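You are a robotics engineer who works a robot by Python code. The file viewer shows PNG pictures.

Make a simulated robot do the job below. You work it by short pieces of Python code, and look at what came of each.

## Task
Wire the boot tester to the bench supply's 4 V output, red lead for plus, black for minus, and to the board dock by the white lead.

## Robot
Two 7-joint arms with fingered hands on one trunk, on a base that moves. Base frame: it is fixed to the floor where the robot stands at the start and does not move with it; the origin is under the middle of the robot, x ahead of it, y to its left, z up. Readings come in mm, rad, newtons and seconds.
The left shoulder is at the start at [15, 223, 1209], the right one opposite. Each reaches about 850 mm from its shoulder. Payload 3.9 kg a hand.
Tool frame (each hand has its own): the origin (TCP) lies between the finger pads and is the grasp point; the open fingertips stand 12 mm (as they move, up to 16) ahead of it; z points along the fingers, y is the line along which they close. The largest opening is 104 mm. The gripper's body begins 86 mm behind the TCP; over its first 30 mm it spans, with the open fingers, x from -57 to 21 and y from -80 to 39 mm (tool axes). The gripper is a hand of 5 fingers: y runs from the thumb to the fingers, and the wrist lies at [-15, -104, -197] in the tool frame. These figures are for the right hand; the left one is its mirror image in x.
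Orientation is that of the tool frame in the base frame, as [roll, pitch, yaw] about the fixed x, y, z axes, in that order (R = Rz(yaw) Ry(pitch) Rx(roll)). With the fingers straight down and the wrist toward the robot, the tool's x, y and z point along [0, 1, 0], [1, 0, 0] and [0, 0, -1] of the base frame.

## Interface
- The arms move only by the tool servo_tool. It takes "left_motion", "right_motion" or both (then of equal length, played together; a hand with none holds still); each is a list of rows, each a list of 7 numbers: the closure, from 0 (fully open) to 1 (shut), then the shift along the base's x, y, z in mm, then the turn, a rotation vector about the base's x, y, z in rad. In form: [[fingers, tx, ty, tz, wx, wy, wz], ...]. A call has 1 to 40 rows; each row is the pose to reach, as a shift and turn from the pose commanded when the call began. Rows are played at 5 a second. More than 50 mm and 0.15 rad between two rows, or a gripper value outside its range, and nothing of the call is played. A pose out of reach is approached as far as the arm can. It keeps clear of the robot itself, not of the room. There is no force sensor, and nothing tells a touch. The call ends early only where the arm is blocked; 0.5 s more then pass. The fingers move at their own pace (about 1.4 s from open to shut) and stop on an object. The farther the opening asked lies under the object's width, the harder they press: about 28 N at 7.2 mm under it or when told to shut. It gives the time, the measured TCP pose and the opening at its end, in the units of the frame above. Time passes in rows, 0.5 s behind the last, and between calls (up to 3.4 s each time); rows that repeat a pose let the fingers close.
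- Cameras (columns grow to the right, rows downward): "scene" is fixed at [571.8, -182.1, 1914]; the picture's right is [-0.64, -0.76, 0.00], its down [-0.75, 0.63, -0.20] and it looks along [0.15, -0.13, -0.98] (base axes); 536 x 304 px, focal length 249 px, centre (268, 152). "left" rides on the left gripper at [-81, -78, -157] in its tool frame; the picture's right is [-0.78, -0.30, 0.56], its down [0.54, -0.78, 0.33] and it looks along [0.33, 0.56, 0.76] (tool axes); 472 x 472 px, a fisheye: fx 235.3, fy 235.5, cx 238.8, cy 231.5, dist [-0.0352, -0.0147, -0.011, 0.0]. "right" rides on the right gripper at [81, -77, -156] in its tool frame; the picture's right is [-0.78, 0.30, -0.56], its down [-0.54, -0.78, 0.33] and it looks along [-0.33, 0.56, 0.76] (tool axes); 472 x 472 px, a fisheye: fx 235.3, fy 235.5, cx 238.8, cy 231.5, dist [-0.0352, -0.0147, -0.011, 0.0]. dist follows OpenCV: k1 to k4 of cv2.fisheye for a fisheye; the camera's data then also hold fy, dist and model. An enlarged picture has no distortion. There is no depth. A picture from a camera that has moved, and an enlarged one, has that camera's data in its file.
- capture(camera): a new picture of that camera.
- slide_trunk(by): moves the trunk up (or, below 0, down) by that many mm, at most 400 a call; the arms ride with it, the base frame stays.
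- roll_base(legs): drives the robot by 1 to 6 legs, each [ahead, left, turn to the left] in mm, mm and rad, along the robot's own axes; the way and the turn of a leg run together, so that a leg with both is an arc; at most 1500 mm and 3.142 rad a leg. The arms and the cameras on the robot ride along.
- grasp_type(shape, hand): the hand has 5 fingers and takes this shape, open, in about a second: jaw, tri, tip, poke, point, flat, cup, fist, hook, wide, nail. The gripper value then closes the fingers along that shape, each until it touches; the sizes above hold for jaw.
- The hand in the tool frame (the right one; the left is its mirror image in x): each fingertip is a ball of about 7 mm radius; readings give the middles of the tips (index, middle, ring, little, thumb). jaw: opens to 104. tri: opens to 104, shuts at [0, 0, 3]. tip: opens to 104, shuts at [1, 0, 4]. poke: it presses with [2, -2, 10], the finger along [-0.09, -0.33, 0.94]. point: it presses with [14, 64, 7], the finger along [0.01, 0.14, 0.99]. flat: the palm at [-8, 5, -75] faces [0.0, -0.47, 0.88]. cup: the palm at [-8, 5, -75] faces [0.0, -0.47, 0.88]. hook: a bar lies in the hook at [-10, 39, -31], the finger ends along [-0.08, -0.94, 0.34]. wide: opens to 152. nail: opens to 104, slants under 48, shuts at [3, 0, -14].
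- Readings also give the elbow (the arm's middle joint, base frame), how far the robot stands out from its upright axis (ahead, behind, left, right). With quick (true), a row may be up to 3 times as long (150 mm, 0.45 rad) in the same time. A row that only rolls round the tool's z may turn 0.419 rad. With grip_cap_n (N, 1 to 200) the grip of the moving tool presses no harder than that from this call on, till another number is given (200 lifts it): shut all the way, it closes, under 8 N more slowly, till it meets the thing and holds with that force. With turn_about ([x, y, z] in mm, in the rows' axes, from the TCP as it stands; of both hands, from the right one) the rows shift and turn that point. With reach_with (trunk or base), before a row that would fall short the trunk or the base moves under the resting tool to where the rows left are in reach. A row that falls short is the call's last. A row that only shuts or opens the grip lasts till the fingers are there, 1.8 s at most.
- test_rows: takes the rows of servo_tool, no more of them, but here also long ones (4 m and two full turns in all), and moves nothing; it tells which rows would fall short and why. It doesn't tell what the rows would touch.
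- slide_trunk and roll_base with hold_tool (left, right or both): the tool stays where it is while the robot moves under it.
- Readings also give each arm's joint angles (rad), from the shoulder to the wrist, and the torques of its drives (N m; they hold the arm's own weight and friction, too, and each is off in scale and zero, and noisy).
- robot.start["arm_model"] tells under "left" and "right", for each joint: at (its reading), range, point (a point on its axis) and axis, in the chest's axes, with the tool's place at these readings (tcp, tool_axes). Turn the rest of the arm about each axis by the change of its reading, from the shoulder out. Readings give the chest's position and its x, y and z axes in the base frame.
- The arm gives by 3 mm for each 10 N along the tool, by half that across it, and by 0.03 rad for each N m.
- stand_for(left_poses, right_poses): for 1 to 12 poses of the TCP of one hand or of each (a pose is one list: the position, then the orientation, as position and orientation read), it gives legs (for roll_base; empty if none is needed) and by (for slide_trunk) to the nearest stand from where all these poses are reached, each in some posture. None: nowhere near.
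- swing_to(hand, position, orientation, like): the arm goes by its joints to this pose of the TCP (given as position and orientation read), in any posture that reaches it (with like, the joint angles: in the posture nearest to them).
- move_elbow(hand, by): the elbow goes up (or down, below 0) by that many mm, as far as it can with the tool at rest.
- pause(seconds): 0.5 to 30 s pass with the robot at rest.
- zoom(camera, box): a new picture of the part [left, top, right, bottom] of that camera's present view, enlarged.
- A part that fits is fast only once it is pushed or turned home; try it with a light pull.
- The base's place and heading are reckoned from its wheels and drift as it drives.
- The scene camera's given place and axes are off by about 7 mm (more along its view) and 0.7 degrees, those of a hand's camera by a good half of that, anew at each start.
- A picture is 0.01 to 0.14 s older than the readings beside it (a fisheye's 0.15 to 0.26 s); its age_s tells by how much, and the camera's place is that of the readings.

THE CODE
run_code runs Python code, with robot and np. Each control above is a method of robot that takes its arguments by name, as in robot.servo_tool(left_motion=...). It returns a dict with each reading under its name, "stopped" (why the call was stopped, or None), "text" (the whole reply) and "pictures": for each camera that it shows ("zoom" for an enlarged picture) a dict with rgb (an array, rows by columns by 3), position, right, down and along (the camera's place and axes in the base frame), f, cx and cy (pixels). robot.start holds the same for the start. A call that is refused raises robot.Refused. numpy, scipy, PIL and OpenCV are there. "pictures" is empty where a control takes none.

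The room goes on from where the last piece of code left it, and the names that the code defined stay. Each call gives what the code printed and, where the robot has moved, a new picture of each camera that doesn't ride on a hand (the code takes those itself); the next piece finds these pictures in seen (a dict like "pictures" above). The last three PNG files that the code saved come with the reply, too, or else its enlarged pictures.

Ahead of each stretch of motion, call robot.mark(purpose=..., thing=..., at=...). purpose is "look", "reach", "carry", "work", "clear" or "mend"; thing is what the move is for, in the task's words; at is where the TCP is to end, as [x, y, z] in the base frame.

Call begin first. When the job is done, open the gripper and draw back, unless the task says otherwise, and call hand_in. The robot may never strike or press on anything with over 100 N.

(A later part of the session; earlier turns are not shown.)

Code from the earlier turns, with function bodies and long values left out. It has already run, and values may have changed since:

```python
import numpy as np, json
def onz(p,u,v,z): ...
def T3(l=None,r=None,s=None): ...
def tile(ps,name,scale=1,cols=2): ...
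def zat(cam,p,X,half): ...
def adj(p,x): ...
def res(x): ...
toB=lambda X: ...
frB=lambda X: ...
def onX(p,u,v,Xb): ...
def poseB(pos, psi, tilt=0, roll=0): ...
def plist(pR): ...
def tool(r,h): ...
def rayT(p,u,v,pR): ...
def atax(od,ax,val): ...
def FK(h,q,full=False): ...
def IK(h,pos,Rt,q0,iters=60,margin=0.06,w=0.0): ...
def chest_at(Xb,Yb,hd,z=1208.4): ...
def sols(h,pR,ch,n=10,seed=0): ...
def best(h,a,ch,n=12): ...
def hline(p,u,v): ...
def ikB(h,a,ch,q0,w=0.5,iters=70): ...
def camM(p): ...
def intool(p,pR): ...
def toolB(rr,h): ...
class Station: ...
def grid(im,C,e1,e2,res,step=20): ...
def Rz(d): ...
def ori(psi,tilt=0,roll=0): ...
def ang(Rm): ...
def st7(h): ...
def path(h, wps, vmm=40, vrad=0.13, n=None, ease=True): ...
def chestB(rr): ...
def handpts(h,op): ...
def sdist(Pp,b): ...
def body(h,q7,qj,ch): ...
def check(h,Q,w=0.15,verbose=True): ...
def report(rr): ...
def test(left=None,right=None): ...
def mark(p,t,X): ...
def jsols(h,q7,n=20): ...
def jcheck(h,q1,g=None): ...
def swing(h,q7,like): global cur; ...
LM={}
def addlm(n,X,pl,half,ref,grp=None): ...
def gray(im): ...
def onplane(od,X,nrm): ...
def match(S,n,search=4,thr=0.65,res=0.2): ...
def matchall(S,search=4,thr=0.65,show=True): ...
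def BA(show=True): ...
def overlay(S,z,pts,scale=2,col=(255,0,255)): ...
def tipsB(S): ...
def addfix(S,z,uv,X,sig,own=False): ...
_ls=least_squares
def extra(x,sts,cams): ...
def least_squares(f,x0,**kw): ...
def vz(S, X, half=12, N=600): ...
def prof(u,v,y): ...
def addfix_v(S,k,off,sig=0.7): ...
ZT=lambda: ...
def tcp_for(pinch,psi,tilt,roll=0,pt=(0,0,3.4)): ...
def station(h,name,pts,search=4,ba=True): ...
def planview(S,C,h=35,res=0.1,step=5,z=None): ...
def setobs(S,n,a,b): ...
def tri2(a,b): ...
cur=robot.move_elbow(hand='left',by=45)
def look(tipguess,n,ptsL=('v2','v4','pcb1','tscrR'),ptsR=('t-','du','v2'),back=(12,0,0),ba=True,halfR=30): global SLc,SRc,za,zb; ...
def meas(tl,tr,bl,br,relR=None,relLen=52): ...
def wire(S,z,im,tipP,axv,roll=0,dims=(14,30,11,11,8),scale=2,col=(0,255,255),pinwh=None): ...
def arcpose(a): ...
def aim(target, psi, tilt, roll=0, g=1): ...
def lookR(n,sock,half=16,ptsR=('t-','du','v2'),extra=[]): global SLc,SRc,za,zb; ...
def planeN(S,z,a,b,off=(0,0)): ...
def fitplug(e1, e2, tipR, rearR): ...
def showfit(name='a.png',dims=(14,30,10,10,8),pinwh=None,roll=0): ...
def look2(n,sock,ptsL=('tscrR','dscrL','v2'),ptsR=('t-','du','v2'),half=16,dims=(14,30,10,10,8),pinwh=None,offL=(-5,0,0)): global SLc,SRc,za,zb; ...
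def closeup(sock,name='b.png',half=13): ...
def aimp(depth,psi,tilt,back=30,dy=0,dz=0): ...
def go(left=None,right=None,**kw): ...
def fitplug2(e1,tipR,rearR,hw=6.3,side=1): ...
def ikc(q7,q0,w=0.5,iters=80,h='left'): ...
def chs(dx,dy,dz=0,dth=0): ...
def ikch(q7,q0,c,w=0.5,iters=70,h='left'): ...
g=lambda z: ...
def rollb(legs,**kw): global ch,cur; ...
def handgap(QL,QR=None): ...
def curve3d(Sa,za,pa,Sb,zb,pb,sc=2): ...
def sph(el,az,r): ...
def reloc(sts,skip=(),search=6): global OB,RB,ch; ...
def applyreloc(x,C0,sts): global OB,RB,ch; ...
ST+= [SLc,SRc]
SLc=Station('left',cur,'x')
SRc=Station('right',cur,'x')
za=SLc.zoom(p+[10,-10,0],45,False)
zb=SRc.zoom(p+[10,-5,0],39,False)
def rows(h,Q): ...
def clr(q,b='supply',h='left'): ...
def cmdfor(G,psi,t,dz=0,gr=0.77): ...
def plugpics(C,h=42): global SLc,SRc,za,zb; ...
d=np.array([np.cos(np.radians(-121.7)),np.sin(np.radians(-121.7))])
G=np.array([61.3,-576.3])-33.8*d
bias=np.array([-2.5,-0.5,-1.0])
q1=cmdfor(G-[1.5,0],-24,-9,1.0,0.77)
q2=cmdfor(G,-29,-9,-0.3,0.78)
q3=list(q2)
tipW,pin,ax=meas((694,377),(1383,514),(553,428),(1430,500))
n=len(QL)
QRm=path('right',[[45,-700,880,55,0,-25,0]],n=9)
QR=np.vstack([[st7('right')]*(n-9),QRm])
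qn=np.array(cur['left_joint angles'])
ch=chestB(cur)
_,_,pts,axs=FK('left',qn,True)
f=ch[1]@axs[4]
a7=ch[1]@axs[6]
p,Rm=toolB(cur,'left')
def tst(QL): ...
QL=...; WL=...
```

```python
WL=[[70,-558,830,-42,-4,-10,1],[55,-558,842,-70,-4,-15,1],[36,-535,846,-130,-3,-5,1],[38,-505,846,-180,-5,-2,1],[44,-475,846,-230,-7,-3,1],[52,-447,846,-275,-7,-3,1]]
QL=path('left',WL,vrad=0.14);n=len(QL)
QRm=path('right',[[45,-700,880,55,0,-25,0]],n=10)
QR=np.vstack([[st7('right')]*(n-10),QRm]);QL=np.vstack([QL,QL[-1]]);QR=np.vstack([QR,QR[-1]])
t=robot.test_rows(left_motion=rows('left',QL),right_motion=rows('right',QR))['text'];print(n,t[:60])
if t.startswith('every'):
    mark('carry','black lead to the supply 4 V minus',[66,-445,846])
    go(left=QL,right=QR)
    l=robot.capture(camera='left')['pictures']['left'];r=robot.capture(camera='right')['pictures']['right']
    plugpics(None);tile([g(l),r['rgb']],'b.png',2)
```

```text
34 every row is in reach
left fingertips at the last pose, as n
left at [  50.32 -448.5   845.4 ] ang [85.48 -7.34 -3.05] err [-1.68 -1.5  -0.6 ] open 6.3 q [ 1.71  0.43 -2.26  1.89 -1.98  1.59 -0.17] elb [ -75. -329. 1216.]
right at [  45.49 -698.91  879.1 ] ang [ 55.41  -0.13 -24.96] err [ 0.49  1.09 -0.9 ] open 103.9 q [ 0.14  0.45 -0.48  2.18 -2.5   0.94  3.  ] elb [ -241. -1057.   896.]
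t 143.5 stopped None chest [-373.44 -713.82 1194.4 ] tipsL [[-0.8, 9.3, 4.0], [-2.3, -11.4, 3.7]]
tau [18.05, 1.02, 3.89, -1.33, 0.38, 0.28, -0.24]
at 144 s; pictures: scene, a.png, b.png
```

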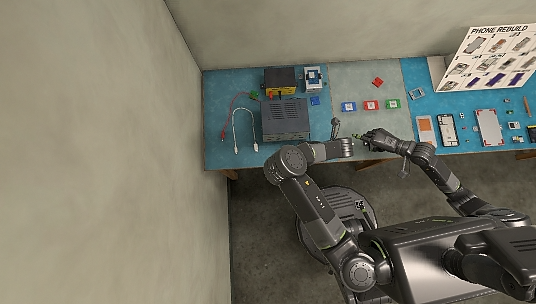

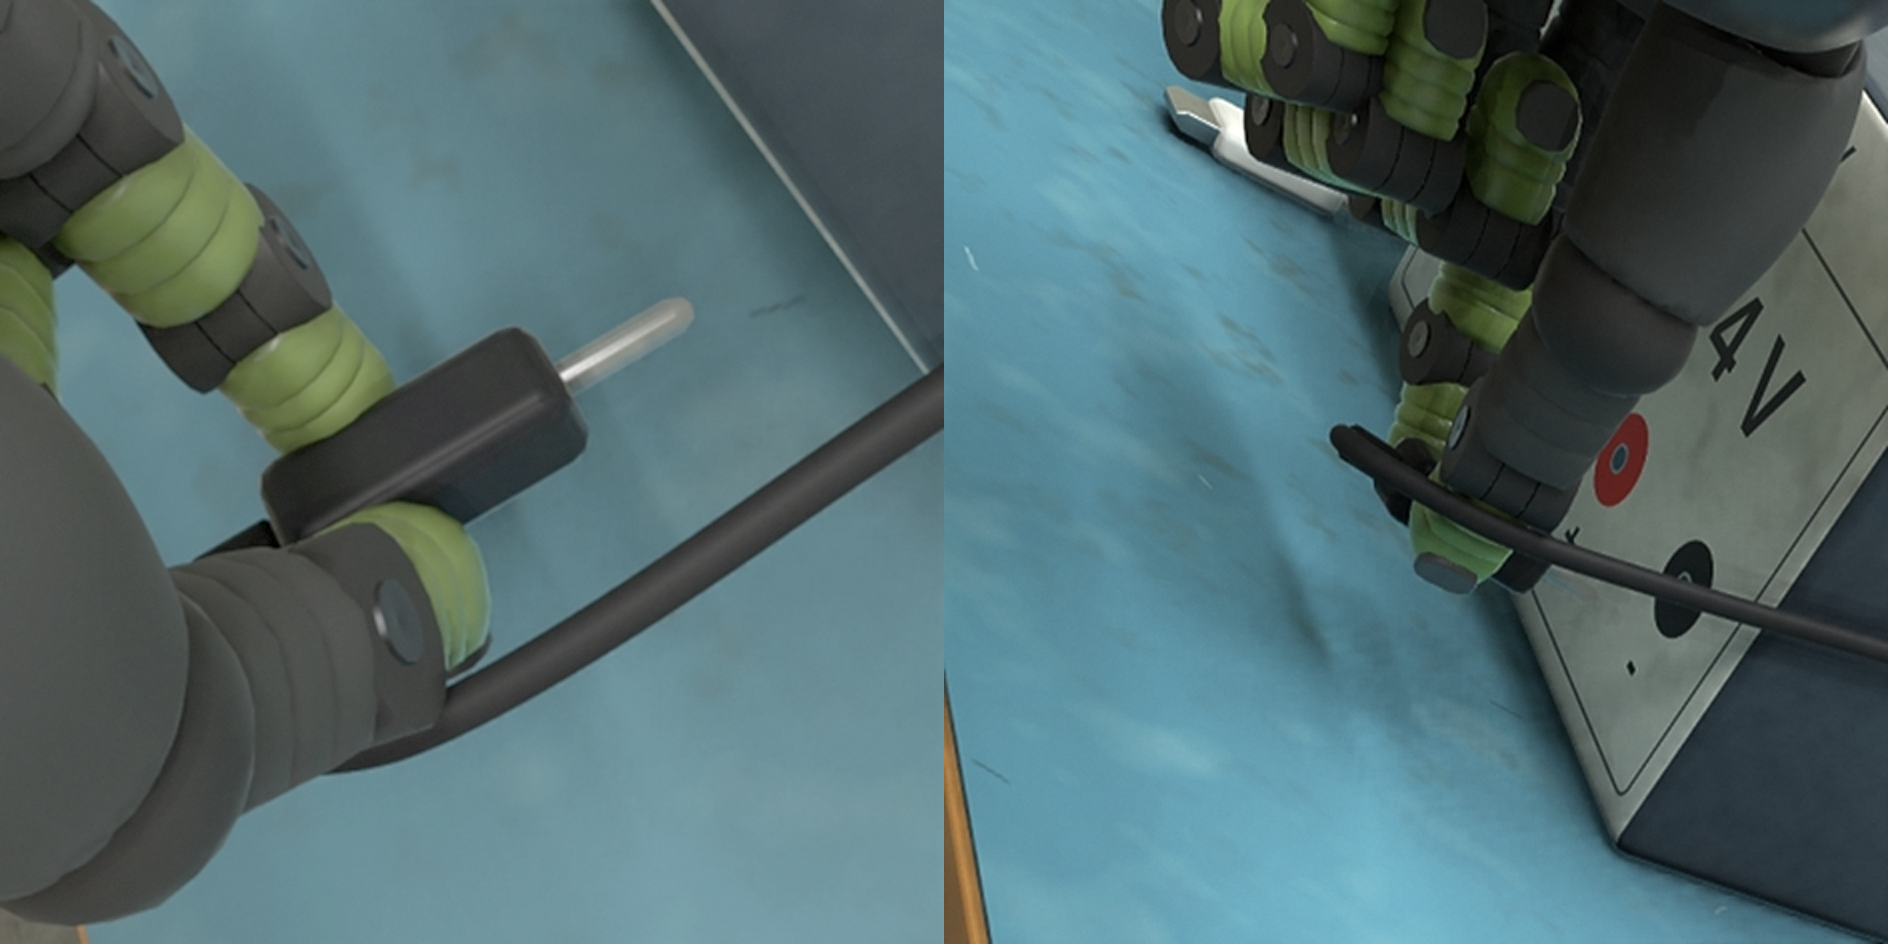

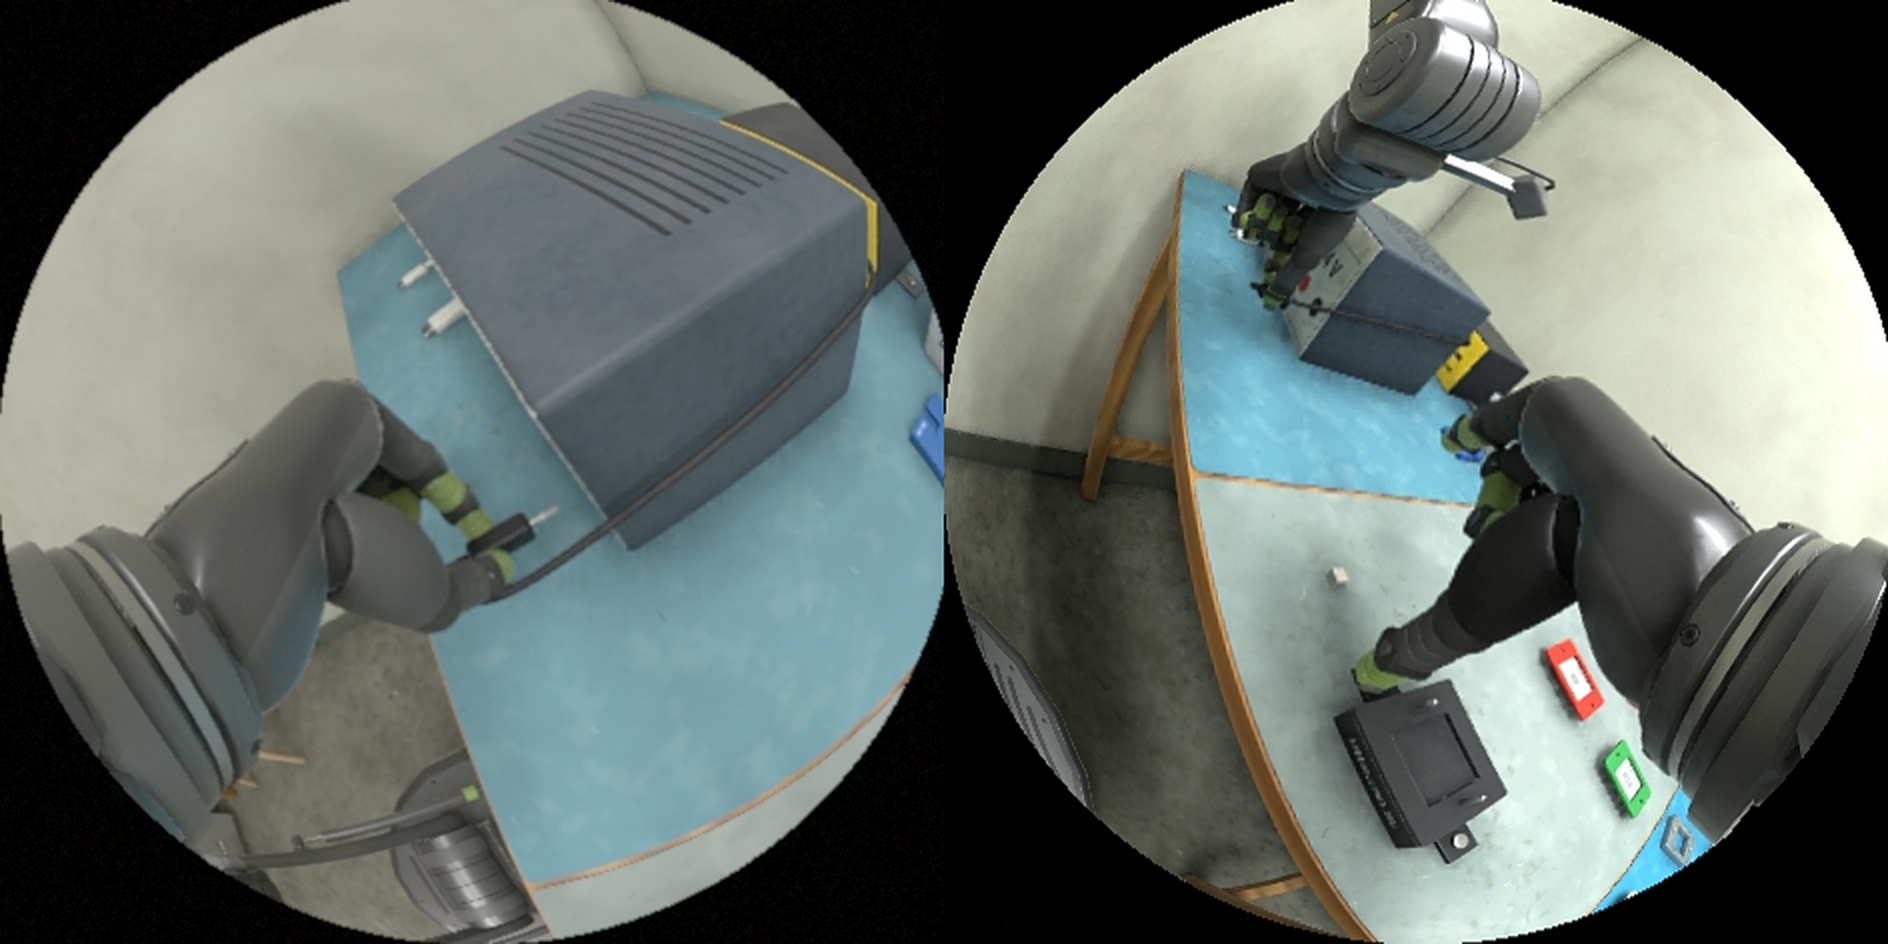

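```python
sk=LM['4-']['X'].copy()
def lookS(n,sock,ptsL=('v1','v2','v3','v4'),ptsR=('4-','4V','tu'),half=17,off=(-14,0,0)):
    global SLc,SRc,za,zb
    SLc=station('left','L%s'%n,list(ptsL),3,False);SRc=station('right','R%s'%n,list(ptsR),3,False);BA(2)
    X=LM[sock]['X'];za=SLc.zoom(SLc.tool[0]+SLc.tool[1]@pin*0.6,39,False);zb=SRc.zoom(X+off,half,False)
    p,Rm=SLc.tool;pred=p+Rm@pin;print('pred rel socket',pred-X)
    tile([g({'rgb':overlay(SLc,za,[np.r_[X,0.4]])}),g({'rgb':overlay(SRc,zb,[np.r_[X,0.3]])})],'a.png',1)
lookS(40,'4-')
```

```text
L40 matched ['v1', 'v2', 'v3', 'v4', 'cFL']
R40 matched ['tu', '4+', '4-', '4V']
cost 251.8
left [ 0.12  1.24 -8.32  4.93 -0.94 -1.14]
right [ -0.78   1.07 -11.98  -4.74  -4.24   1.84]
scene [-4.77  0.39 -1.61  4.67  1.97 19.63]
L40 [-0.43 -0.39 -0.15  0.4  -0.1   0.54] {'cFL': 0.3} 5
R40 [-0.54  0.15  0.13 -0.08 -1.44 -0.5 ] {} 4
{'t+': [329.0, -326.0, 841.7], 't-': [328.3, -367.9, 841.8], 'tu': [327.4, -414.6, 841.9], 'du': [325.4, -527.7, 842.1], '4+': [101.5, -402.0, 842.4], '4-': [101.0, -443.5, 842.3], 'v1': [232.3, -303.0, 924.9], 'v2': [231.0, -442.8, 925.1], 'scA': [406.3, -217.1, 800.9], 'chip': [368.7, -596.3, 800.6], 'tscrL': [379.7, -289.8, 806.4]}
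pred rel socket [-17.27 -13.22  -1.04]
at 151 s; pictures: a.png
```

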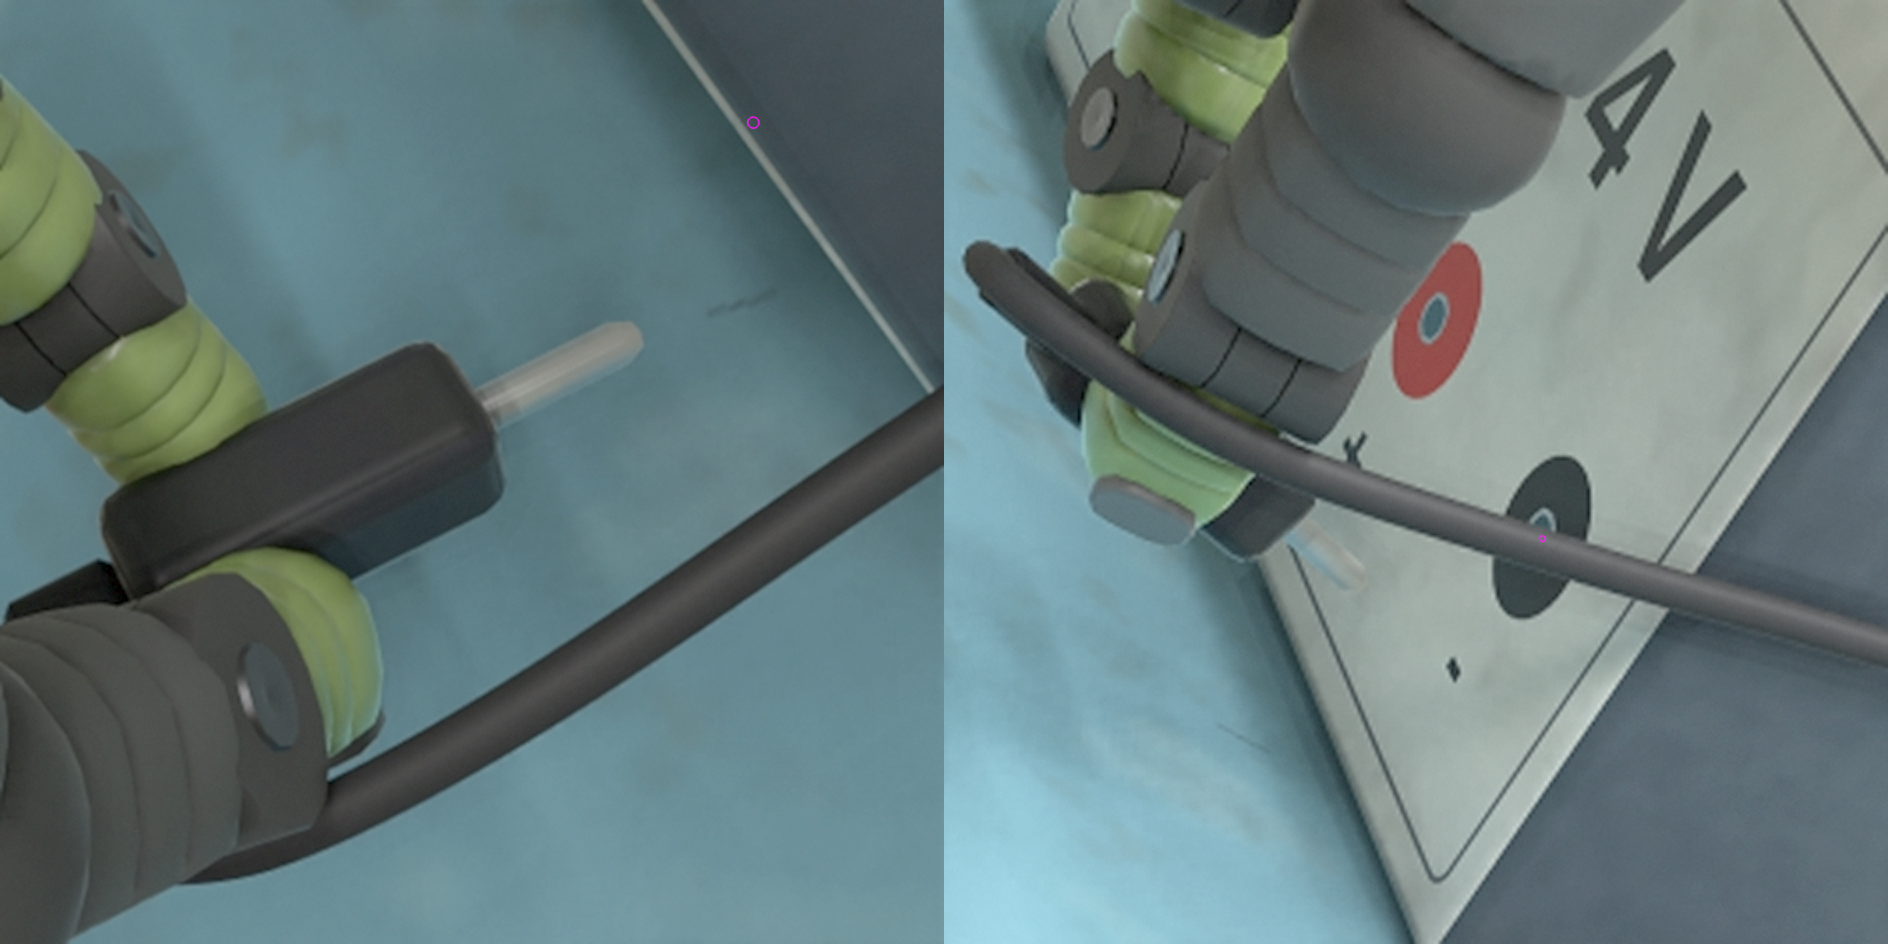

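```python
tipW,pin,ax=meas((641,337),(1361,581),(490,408),(1296,533))
print(tipW-sk)
zb=SRc.zoom(SLc.tool[0]+[15,0,-3],17,False)
showfit()
```

```text
tip (array([  84.48, -446.73,  830.52]), [0.5, 0.5]) len 12.0 yaw 8.0 pitch -19.0
  in tool [-31.71   3.66  19.3 ] [-0.87  0.19  0.45] gamma -26.3
[-16.51  -3.25 -11.78]
at 154 s; pictures: a.png
```

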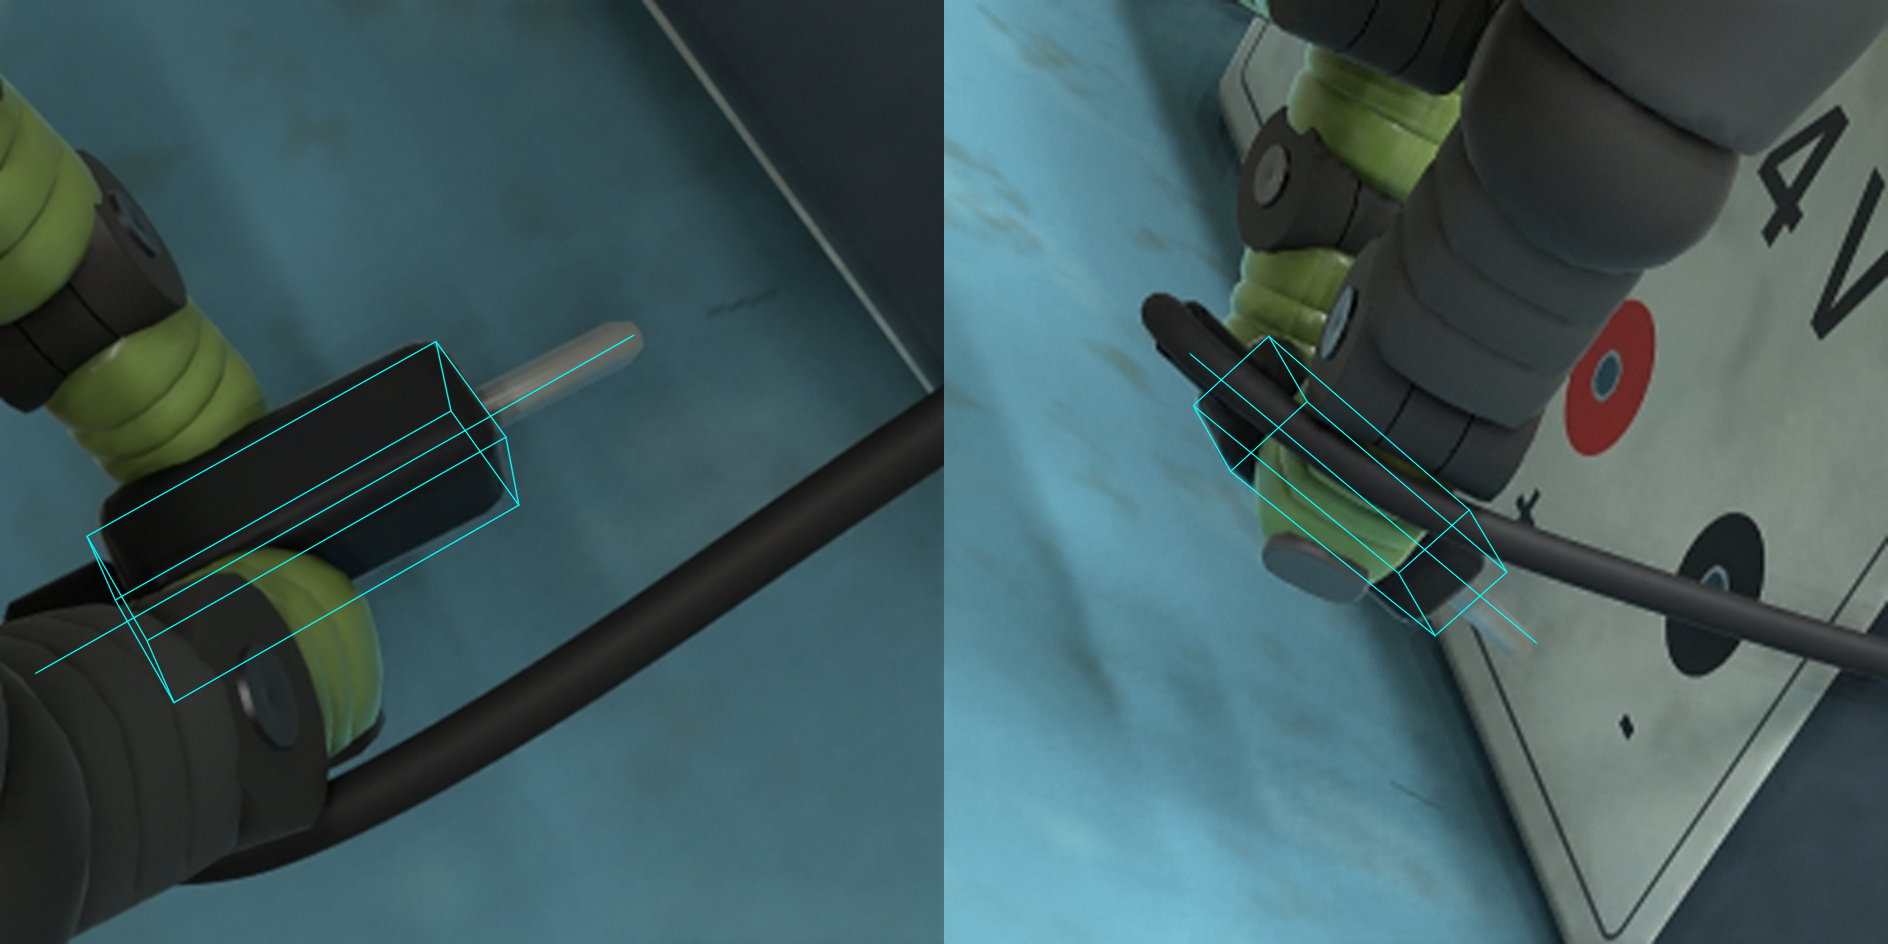

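```python
def solveang(roll,pitch=0,yaw=-0.8,x0=(85,-15)):
    d=np.array([np.cos(np.radians(pitch))*np.cos(np.radians(yaw)),np.cos(np.radians(pitch))*np.sin(np.radians(yaw)),np.sin(np.radians(pitch))])
    return _ls(lambda x:ori(x[0],x[1],roll)@ax-d,np.array(x0,float)).x
ps,tl=solveang(5,2);print(ps,tl)
q=aim(sk+[-5.5,0,1],ps,tl,5);print(q)
QL=path('left',[q],vmm=8,vrad=0.11,ease=False);check('left',QL)
go(left=np.vstack([QL,QL[-1]]),grip_cap_n=13)
def lookQ(sock,half=15,off=(-12,0,0)):
    # quick look: pictures of the plug first, landmarks after
    global SLc,SRc,za,zb
    SLc=Station('left',cur,'L');SRc=Station('right',cur,'R');X=LM[sock]['X']
    SLc.n=ST[-2].n.copy();SRc.n=ST[-1].n.copy()
    za=SLc.zoom(SLc.tool[0]+SLc.tool[1]@pin*0.65,39,False);zb=SRc.zoom(X+off,half,False)
    p,Rm=SLc.tool;print('pred rel socket',p+Rm@pin-X)
    tile([g({'rgb':overlay(SLc,za,[np.r_[X,0.4]])}),g({'rgb':overlay(SRc,zb,[np.r_[X,0.3]])})],'a.png',1)
lookQ('4-')
```

```text
78.21689500804295 -30.342188249529734
[  60.03 -438.19  844.65   78.22  -30.34    5.      1.  ]
left 5 rows ikerr 0.0 q [ 1.5   0.76 -2.11  2.12 -2.61  1.54 -0.05] elbow [-142. -246. 1158.] {'table': (34, 'itip', 4), 'supply': (31, 'itip', 4)}
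left at [  56.52 -439.57  844.5 ] ang [ 78.58 -30.21   5.08] err [-3.51 -1.38 -0.15] open 4.9 q [ 1.64  0.67 -2.3   2.13 -2.55  1.47  0.09] elb [-119. -266. 1194.]
right at [  44.4  -699.97  877.9 ] ang [ 55.41  -0.13 -25.01] err [-0.6   0.03 -2.1 ] open 103.9 q [ 0.13  0.45 -0.48  2.18 -2.5   0.94  2.99] elb [ -241. -1056.   900.]
t 159.2 stopped None chest [-373.23 -712.92 1196.5 ] tipsL [[-2.3, 6.8, 3.4], [1.0, -11.1, 3.5]]
tau [16.45, 1.49, 3.75, -0.18, -0.24, 0.2, -0.2]
pred rel socket [-7.41  0.13  1.1 ]
at 159 s; pictures: scene, a.png
```

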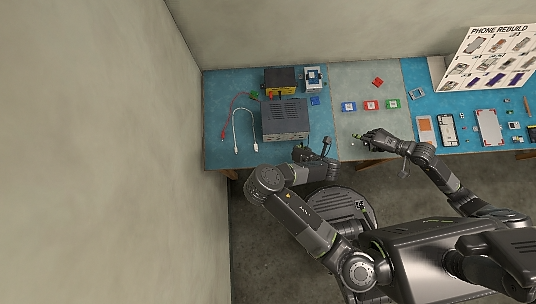

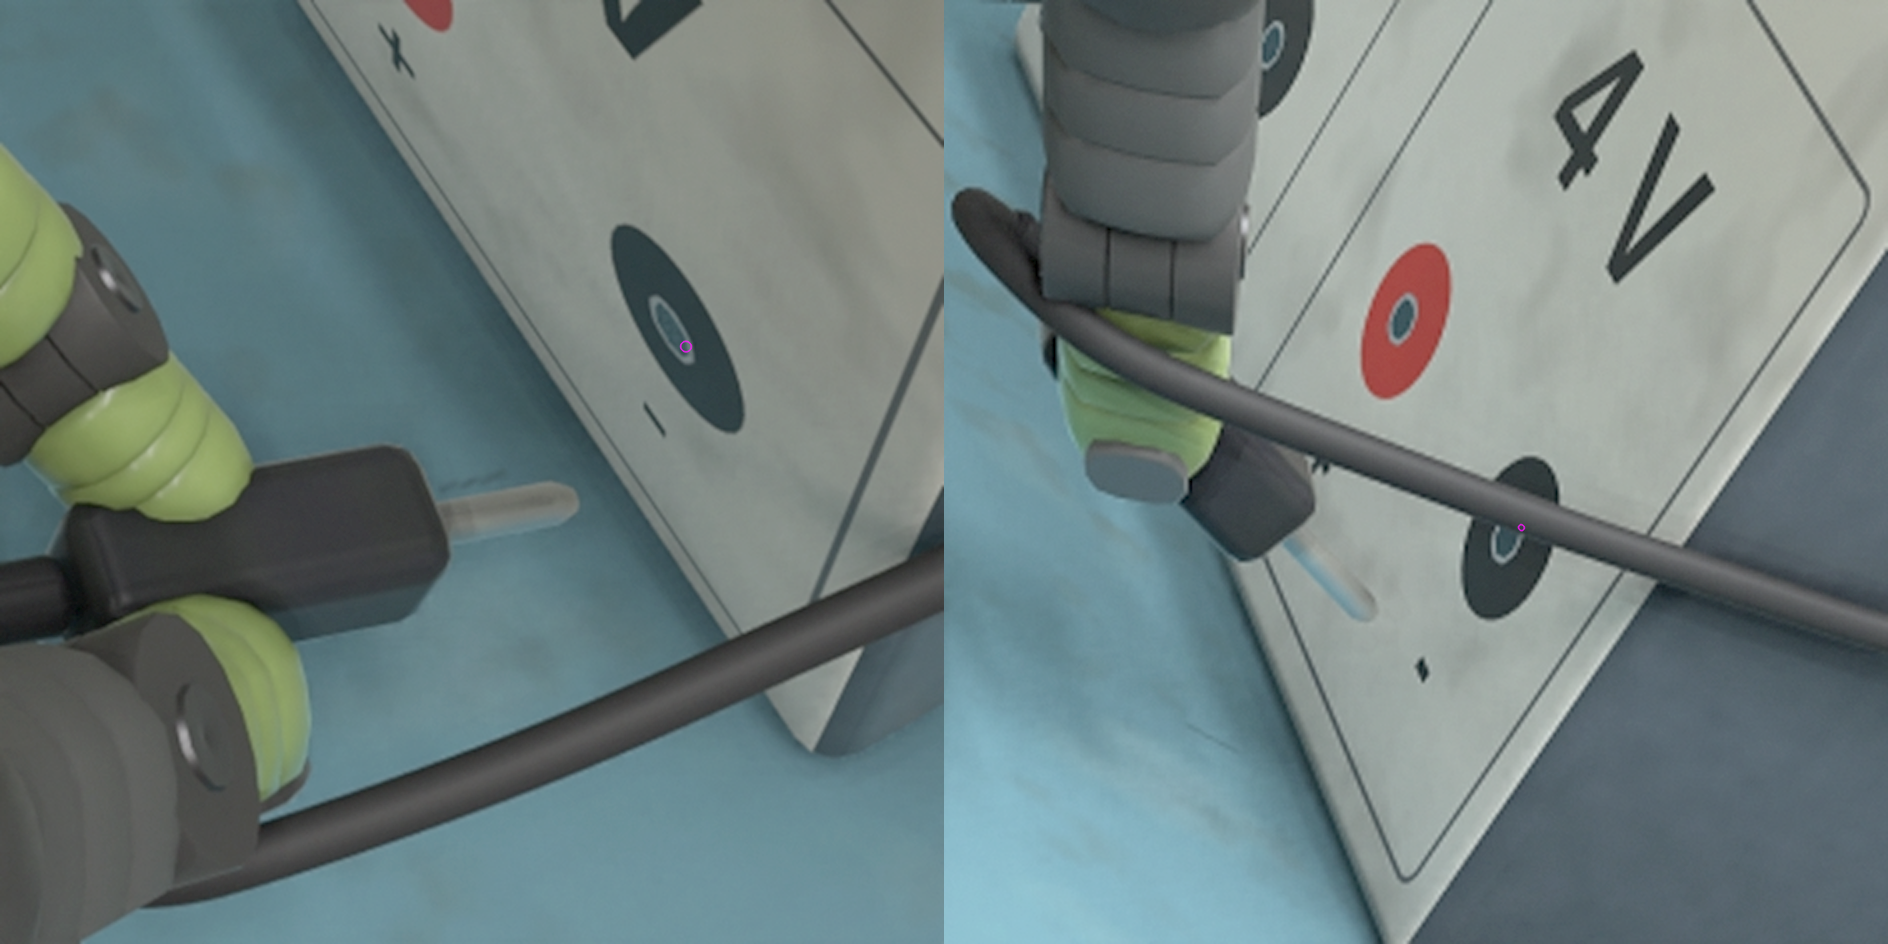

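```python
X0,e=tri2((SLc,za,np.array([672,330])/2),(SRc,zb,(np.array([1506,538])-[944,0])/2));print('socket seen',X0,e)
tipW,pin,ax=meas((577,499),(1371,614),(443,521),(1289,543));print(tipW-X0)
p,Rm=SLc.tool;print('pinch pt in tool',pin-34*ax)
q=aim(X0+[-6,0,2.5],78.2,-34,7);print(q)
QL=path('left',[q],vmm=8,vrad=0.11,ease=False)
go(left=np.vstack([QL,QL[-1]]))
lookQ('4-')
```

```text
socket seen [ 101.94 -440.85  839.26] [0.1, 0.1]
tip (array([  90.98, -445.22,  826.7 ]), [0.4, 0.4]) len 11.4 yaw -16.0 pitch -12.5
  in tool [-21.28   2.86  32.78] [-0.73 -0.06  0.68] gamma -42.7
[-10.96  -4.37 -12.57]
pinch pt in tool [3.52 4.86 9.61]
[  64.04 -433.26  857.51   78.2   -34.      7.      1.  ]
left at [  61.37 -433.51  858.5 ] ang [ 78.45 -34.14   6.87] err [-2.66 -0.25  0.99] open 4.5 q [ 1.66  0.73 -2.3   2.16 -2.61  1.44  0.12] elb [-133. -251. 1198.]
right at [  44.58 -700.21  877.8 ] ang [ 55.35  -0.13 -24.96] err [-0.42 -0.21 -2.2 ] open 103.9 q [ 0.13  0.45 -0.48  2.18 -2.5   0.94  2.99] elb [ -241. -1056.   900.]
t 163.6 stopped None chest [-372.99 -713.24 1196.6 ] tipsL [[-2.5, 6.0, 3.5], [2.1, -10.9, 3.3]]
tau [16.5, 0.62, 4.33, -0.15, -0.57, 0.28, -0.16]
pred rel socket [-4.17  3.82  0.73]
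at 164 s; pictures: scene, a.png
```

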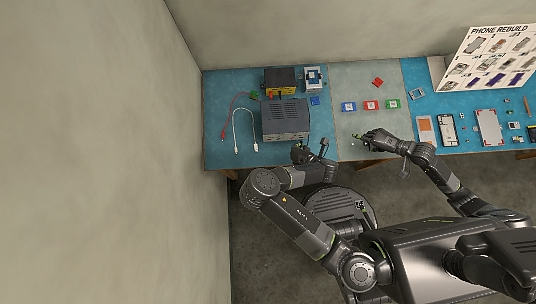

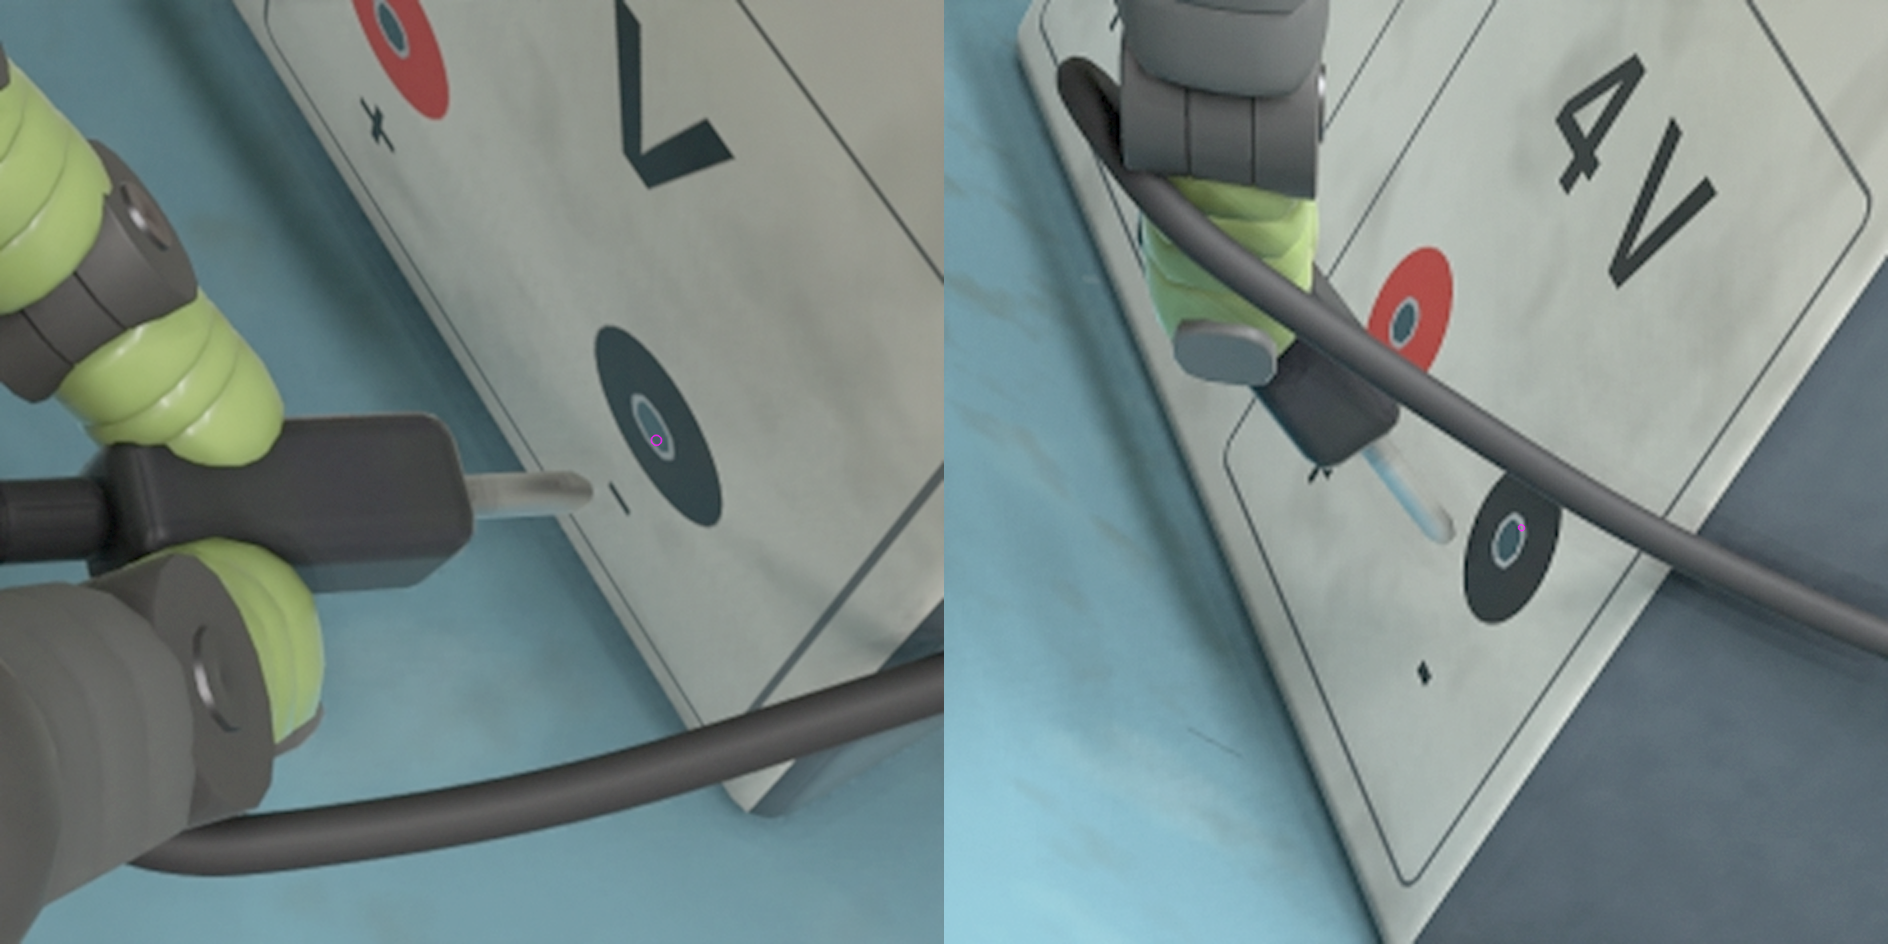

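```python
X0,e=tri2((SLc,za,np.array([653,427])/2),(SRc,zb,(np.array([1510,540])-[944,0])/2));print('socket seen',X0,e)
tipW,pin,ax=meas((592,492),(1448,535),(468,497),(1372,447));print(tipW-X0)
def axis2(pl,pr):
    n1=planeN(SLc,za,*pl);n2=planeN(SRc,zb,*pr,(944,0));a=np.cross(n1,n2);a/=np.linalg.norm(a);a*=np.sign(a[0])
    print('axis yaw',np.degrees(np.arctan2(a[1],a[0])).round(1),'pitch',np.degrees(np.arcsin(a[2])).round(1),'planes',np.degrees(np.arccos(abs(n1@n2))).round());return a
a=axis2(((50,519),(592,492)),((1372,447),(1448,535)))
print(SLc.pose()[0],SRc.pose()[0])
ax=a@SLc.tool[1]
z3=SRc.zoom(LM['4-']['X']+[-12,0,0],15,False);z4=SLc.zoom(SLc.tool[0]+SLc.tool[1]@pin*0.65,39,False)
showfit();tile([g({'rgb':overlay(SLc,z4,[tipW])}),g({'rgb':overlay(SRc,z3,[tipW])})],'b.png',1)
```

```text
socket seen [ 102.13 -441.74  839.66] [0.3, 0.3]
tip (array([  94.83, -443.53,  838.06]), [0.6, 0.6]) len 11.7 yaw -19.4 pitch -19.6
  in tool [-17.2   -0.65  36.63] [-0.58 -0.09  0.81] gamma -53.7
[-7.3  -1.79 -1.6 ]
axis yaw -19.0 pitch -19.5 planes 53.0
[  27.68 -488.54 1048.35] [-108.68 -771.31  990.87]
at 167 s; pictures: a.png, b.png
```

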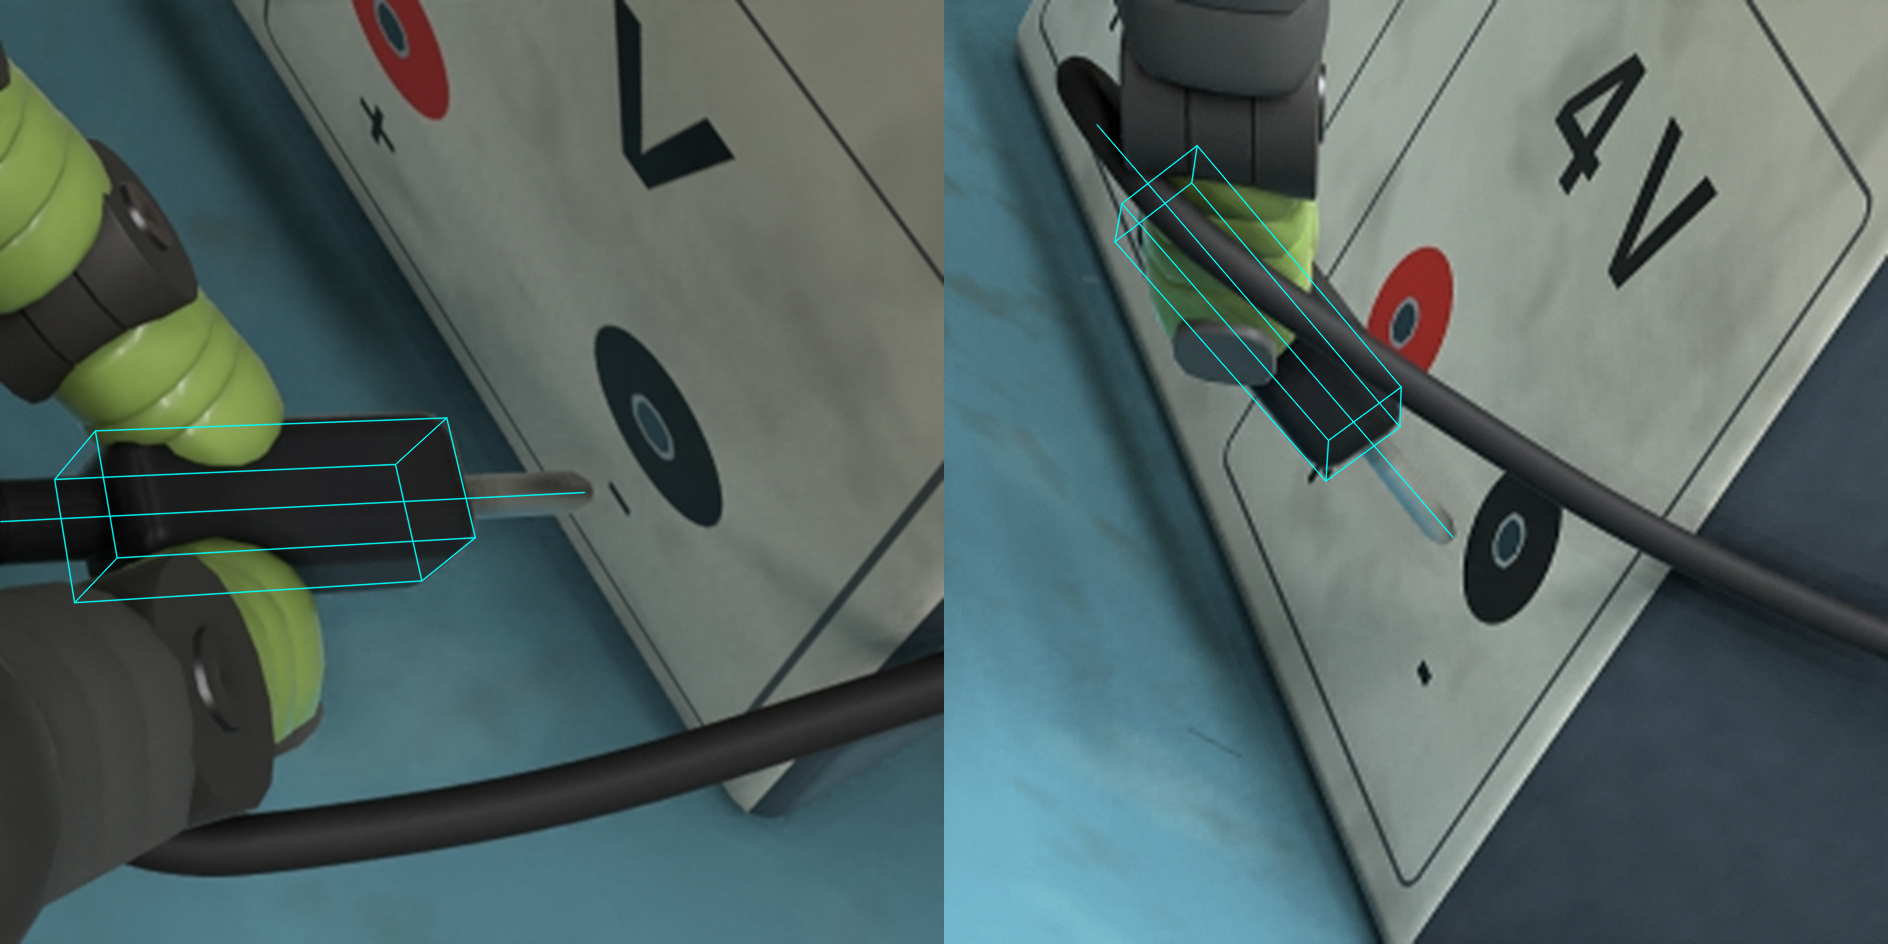

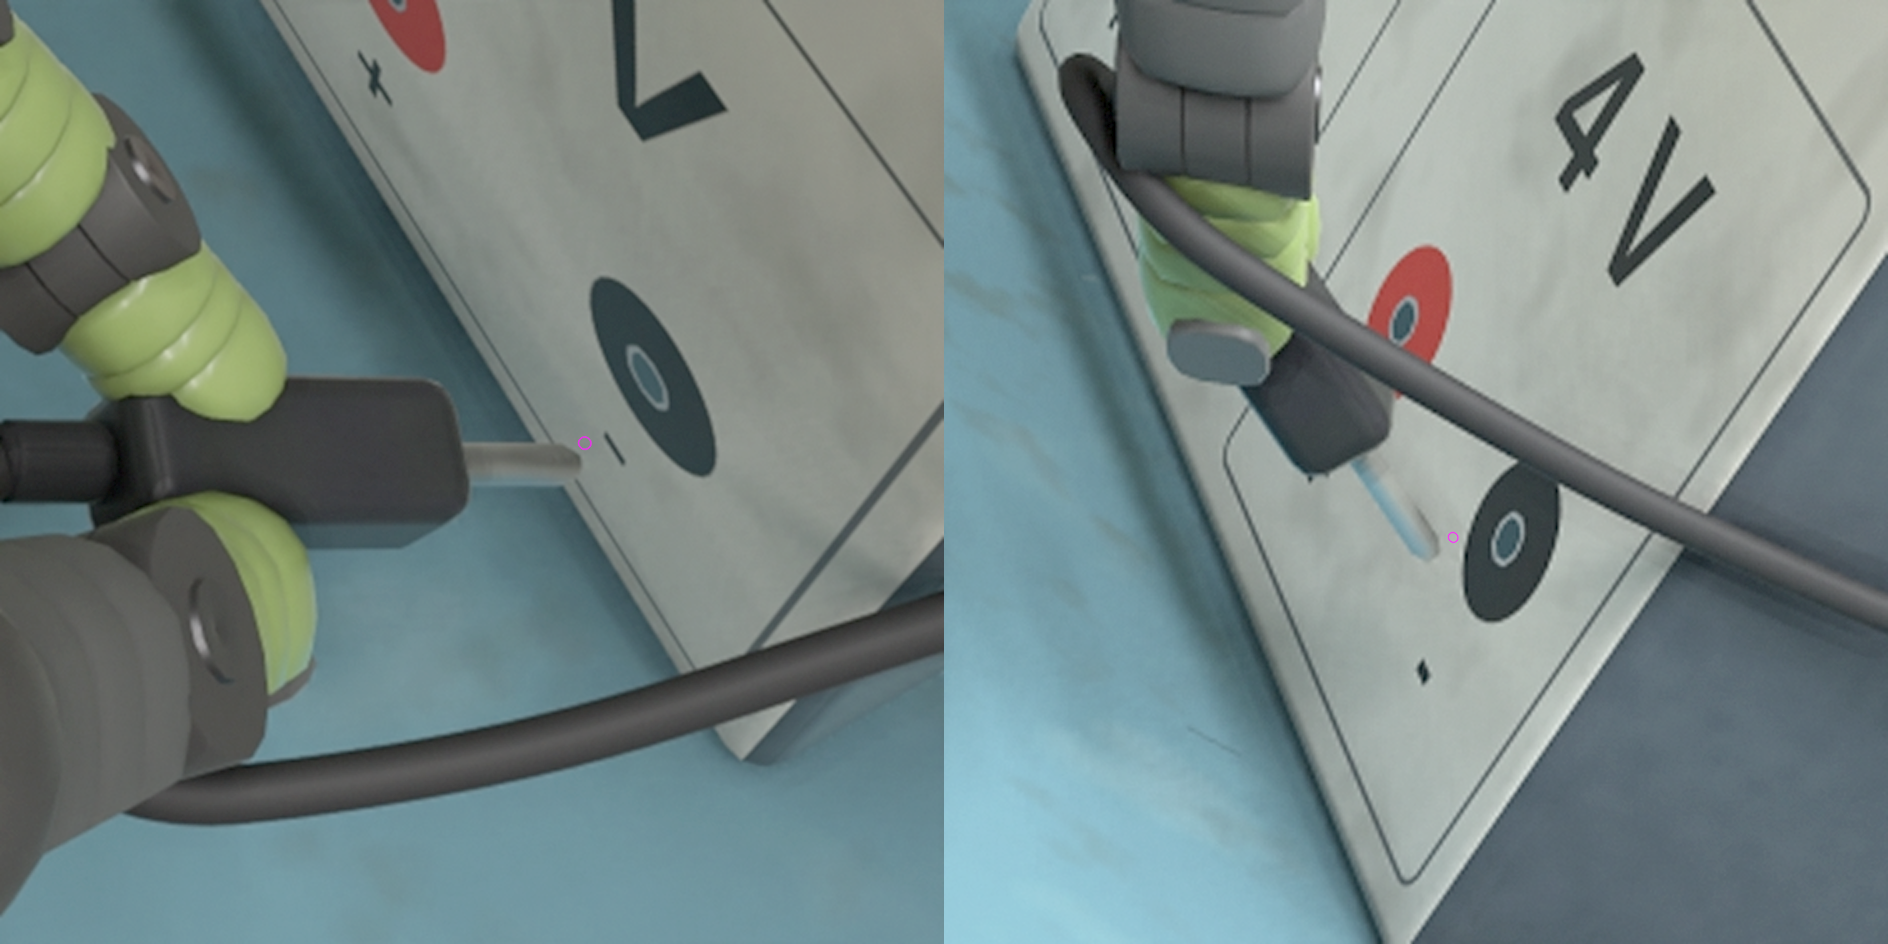

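```python
t2,e=tri2((SLc,z4,np.array([580,463])/2),(SRc,z3,(np.array([1432,552])-[944,0])/2));cre=t2-tipW;print('creep',cre)
p,Rm=SLc.tool;piv=tipW-36*a
tipW=tipW+2.2*cre;a=(tipW-piv)/np.linalg.norm(tipW-piv);pin=(tipW-p)@Rm;ax=a@Rm
ps,tl=solveang(7,-5,-6,(95,-50));print(ps,tl)
q=aim(X0+[-4,0,0.5],ps,tl,7);print(q)
QL=path('left',[q],vmm=10,vrad=0.12,ease=False);check('left',QL)
t=tst(QL);print(t)
if t.startswith('every'):
    go(left=np.vstack([QL,QL[-1]]),grip_cap_n=11)
    lookQ('4-',half=13,off=(-8,0,0))
```

```text
creep [-0.99 -0.57 -2.3 ]
90.88450038833815 -57.417445814724815
[  60.17 -439.3   849.6    90.88  -57.42    7.      1.  ]
left 4 rows ikerr 3.3 q [ 1.48  0.52 -2.39  2.1  -2.83  1.78  0.74] elbow [ -94. -302. 1149.] {'table': (22, 'lPIP', 3), 'supply': (28, 'itip', 0)}
every row is in reach
left at [  58.48 -439.87  850.  ] ang [ 91.4  -57.65   7.45] err [-1.69 -0.56  0.4 ] open 5.3 q [ 1.45  0.56 -2.33  2.12 -2.86  1.81  0.7 ] elb [-102. -293. 1139.]
right at [  44.56 -700.35  878.1 ] ang [ 55.44  -0.06 -25.01] err [-0.44 -0.35 -1.9 ] open 103.9 q [ 0.14  0.45 -0.48  2.19 -2.5   0.95  3.  ] elb [ -237. -1057.   901.]
t 171.9 stopped None chest [-372.73 -712.93 1194.3 ] tipsL [[-6.2, 5.4, 3.9], [4.2, -9.8, 2.0]]
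tau [15.88, 2.15, 3.71, -0.27, -0.32, 0.32, -0.22]
pred rel socket [-1.98  1.6  -2.65]
at 172 s; pictures: scene, a.png
```

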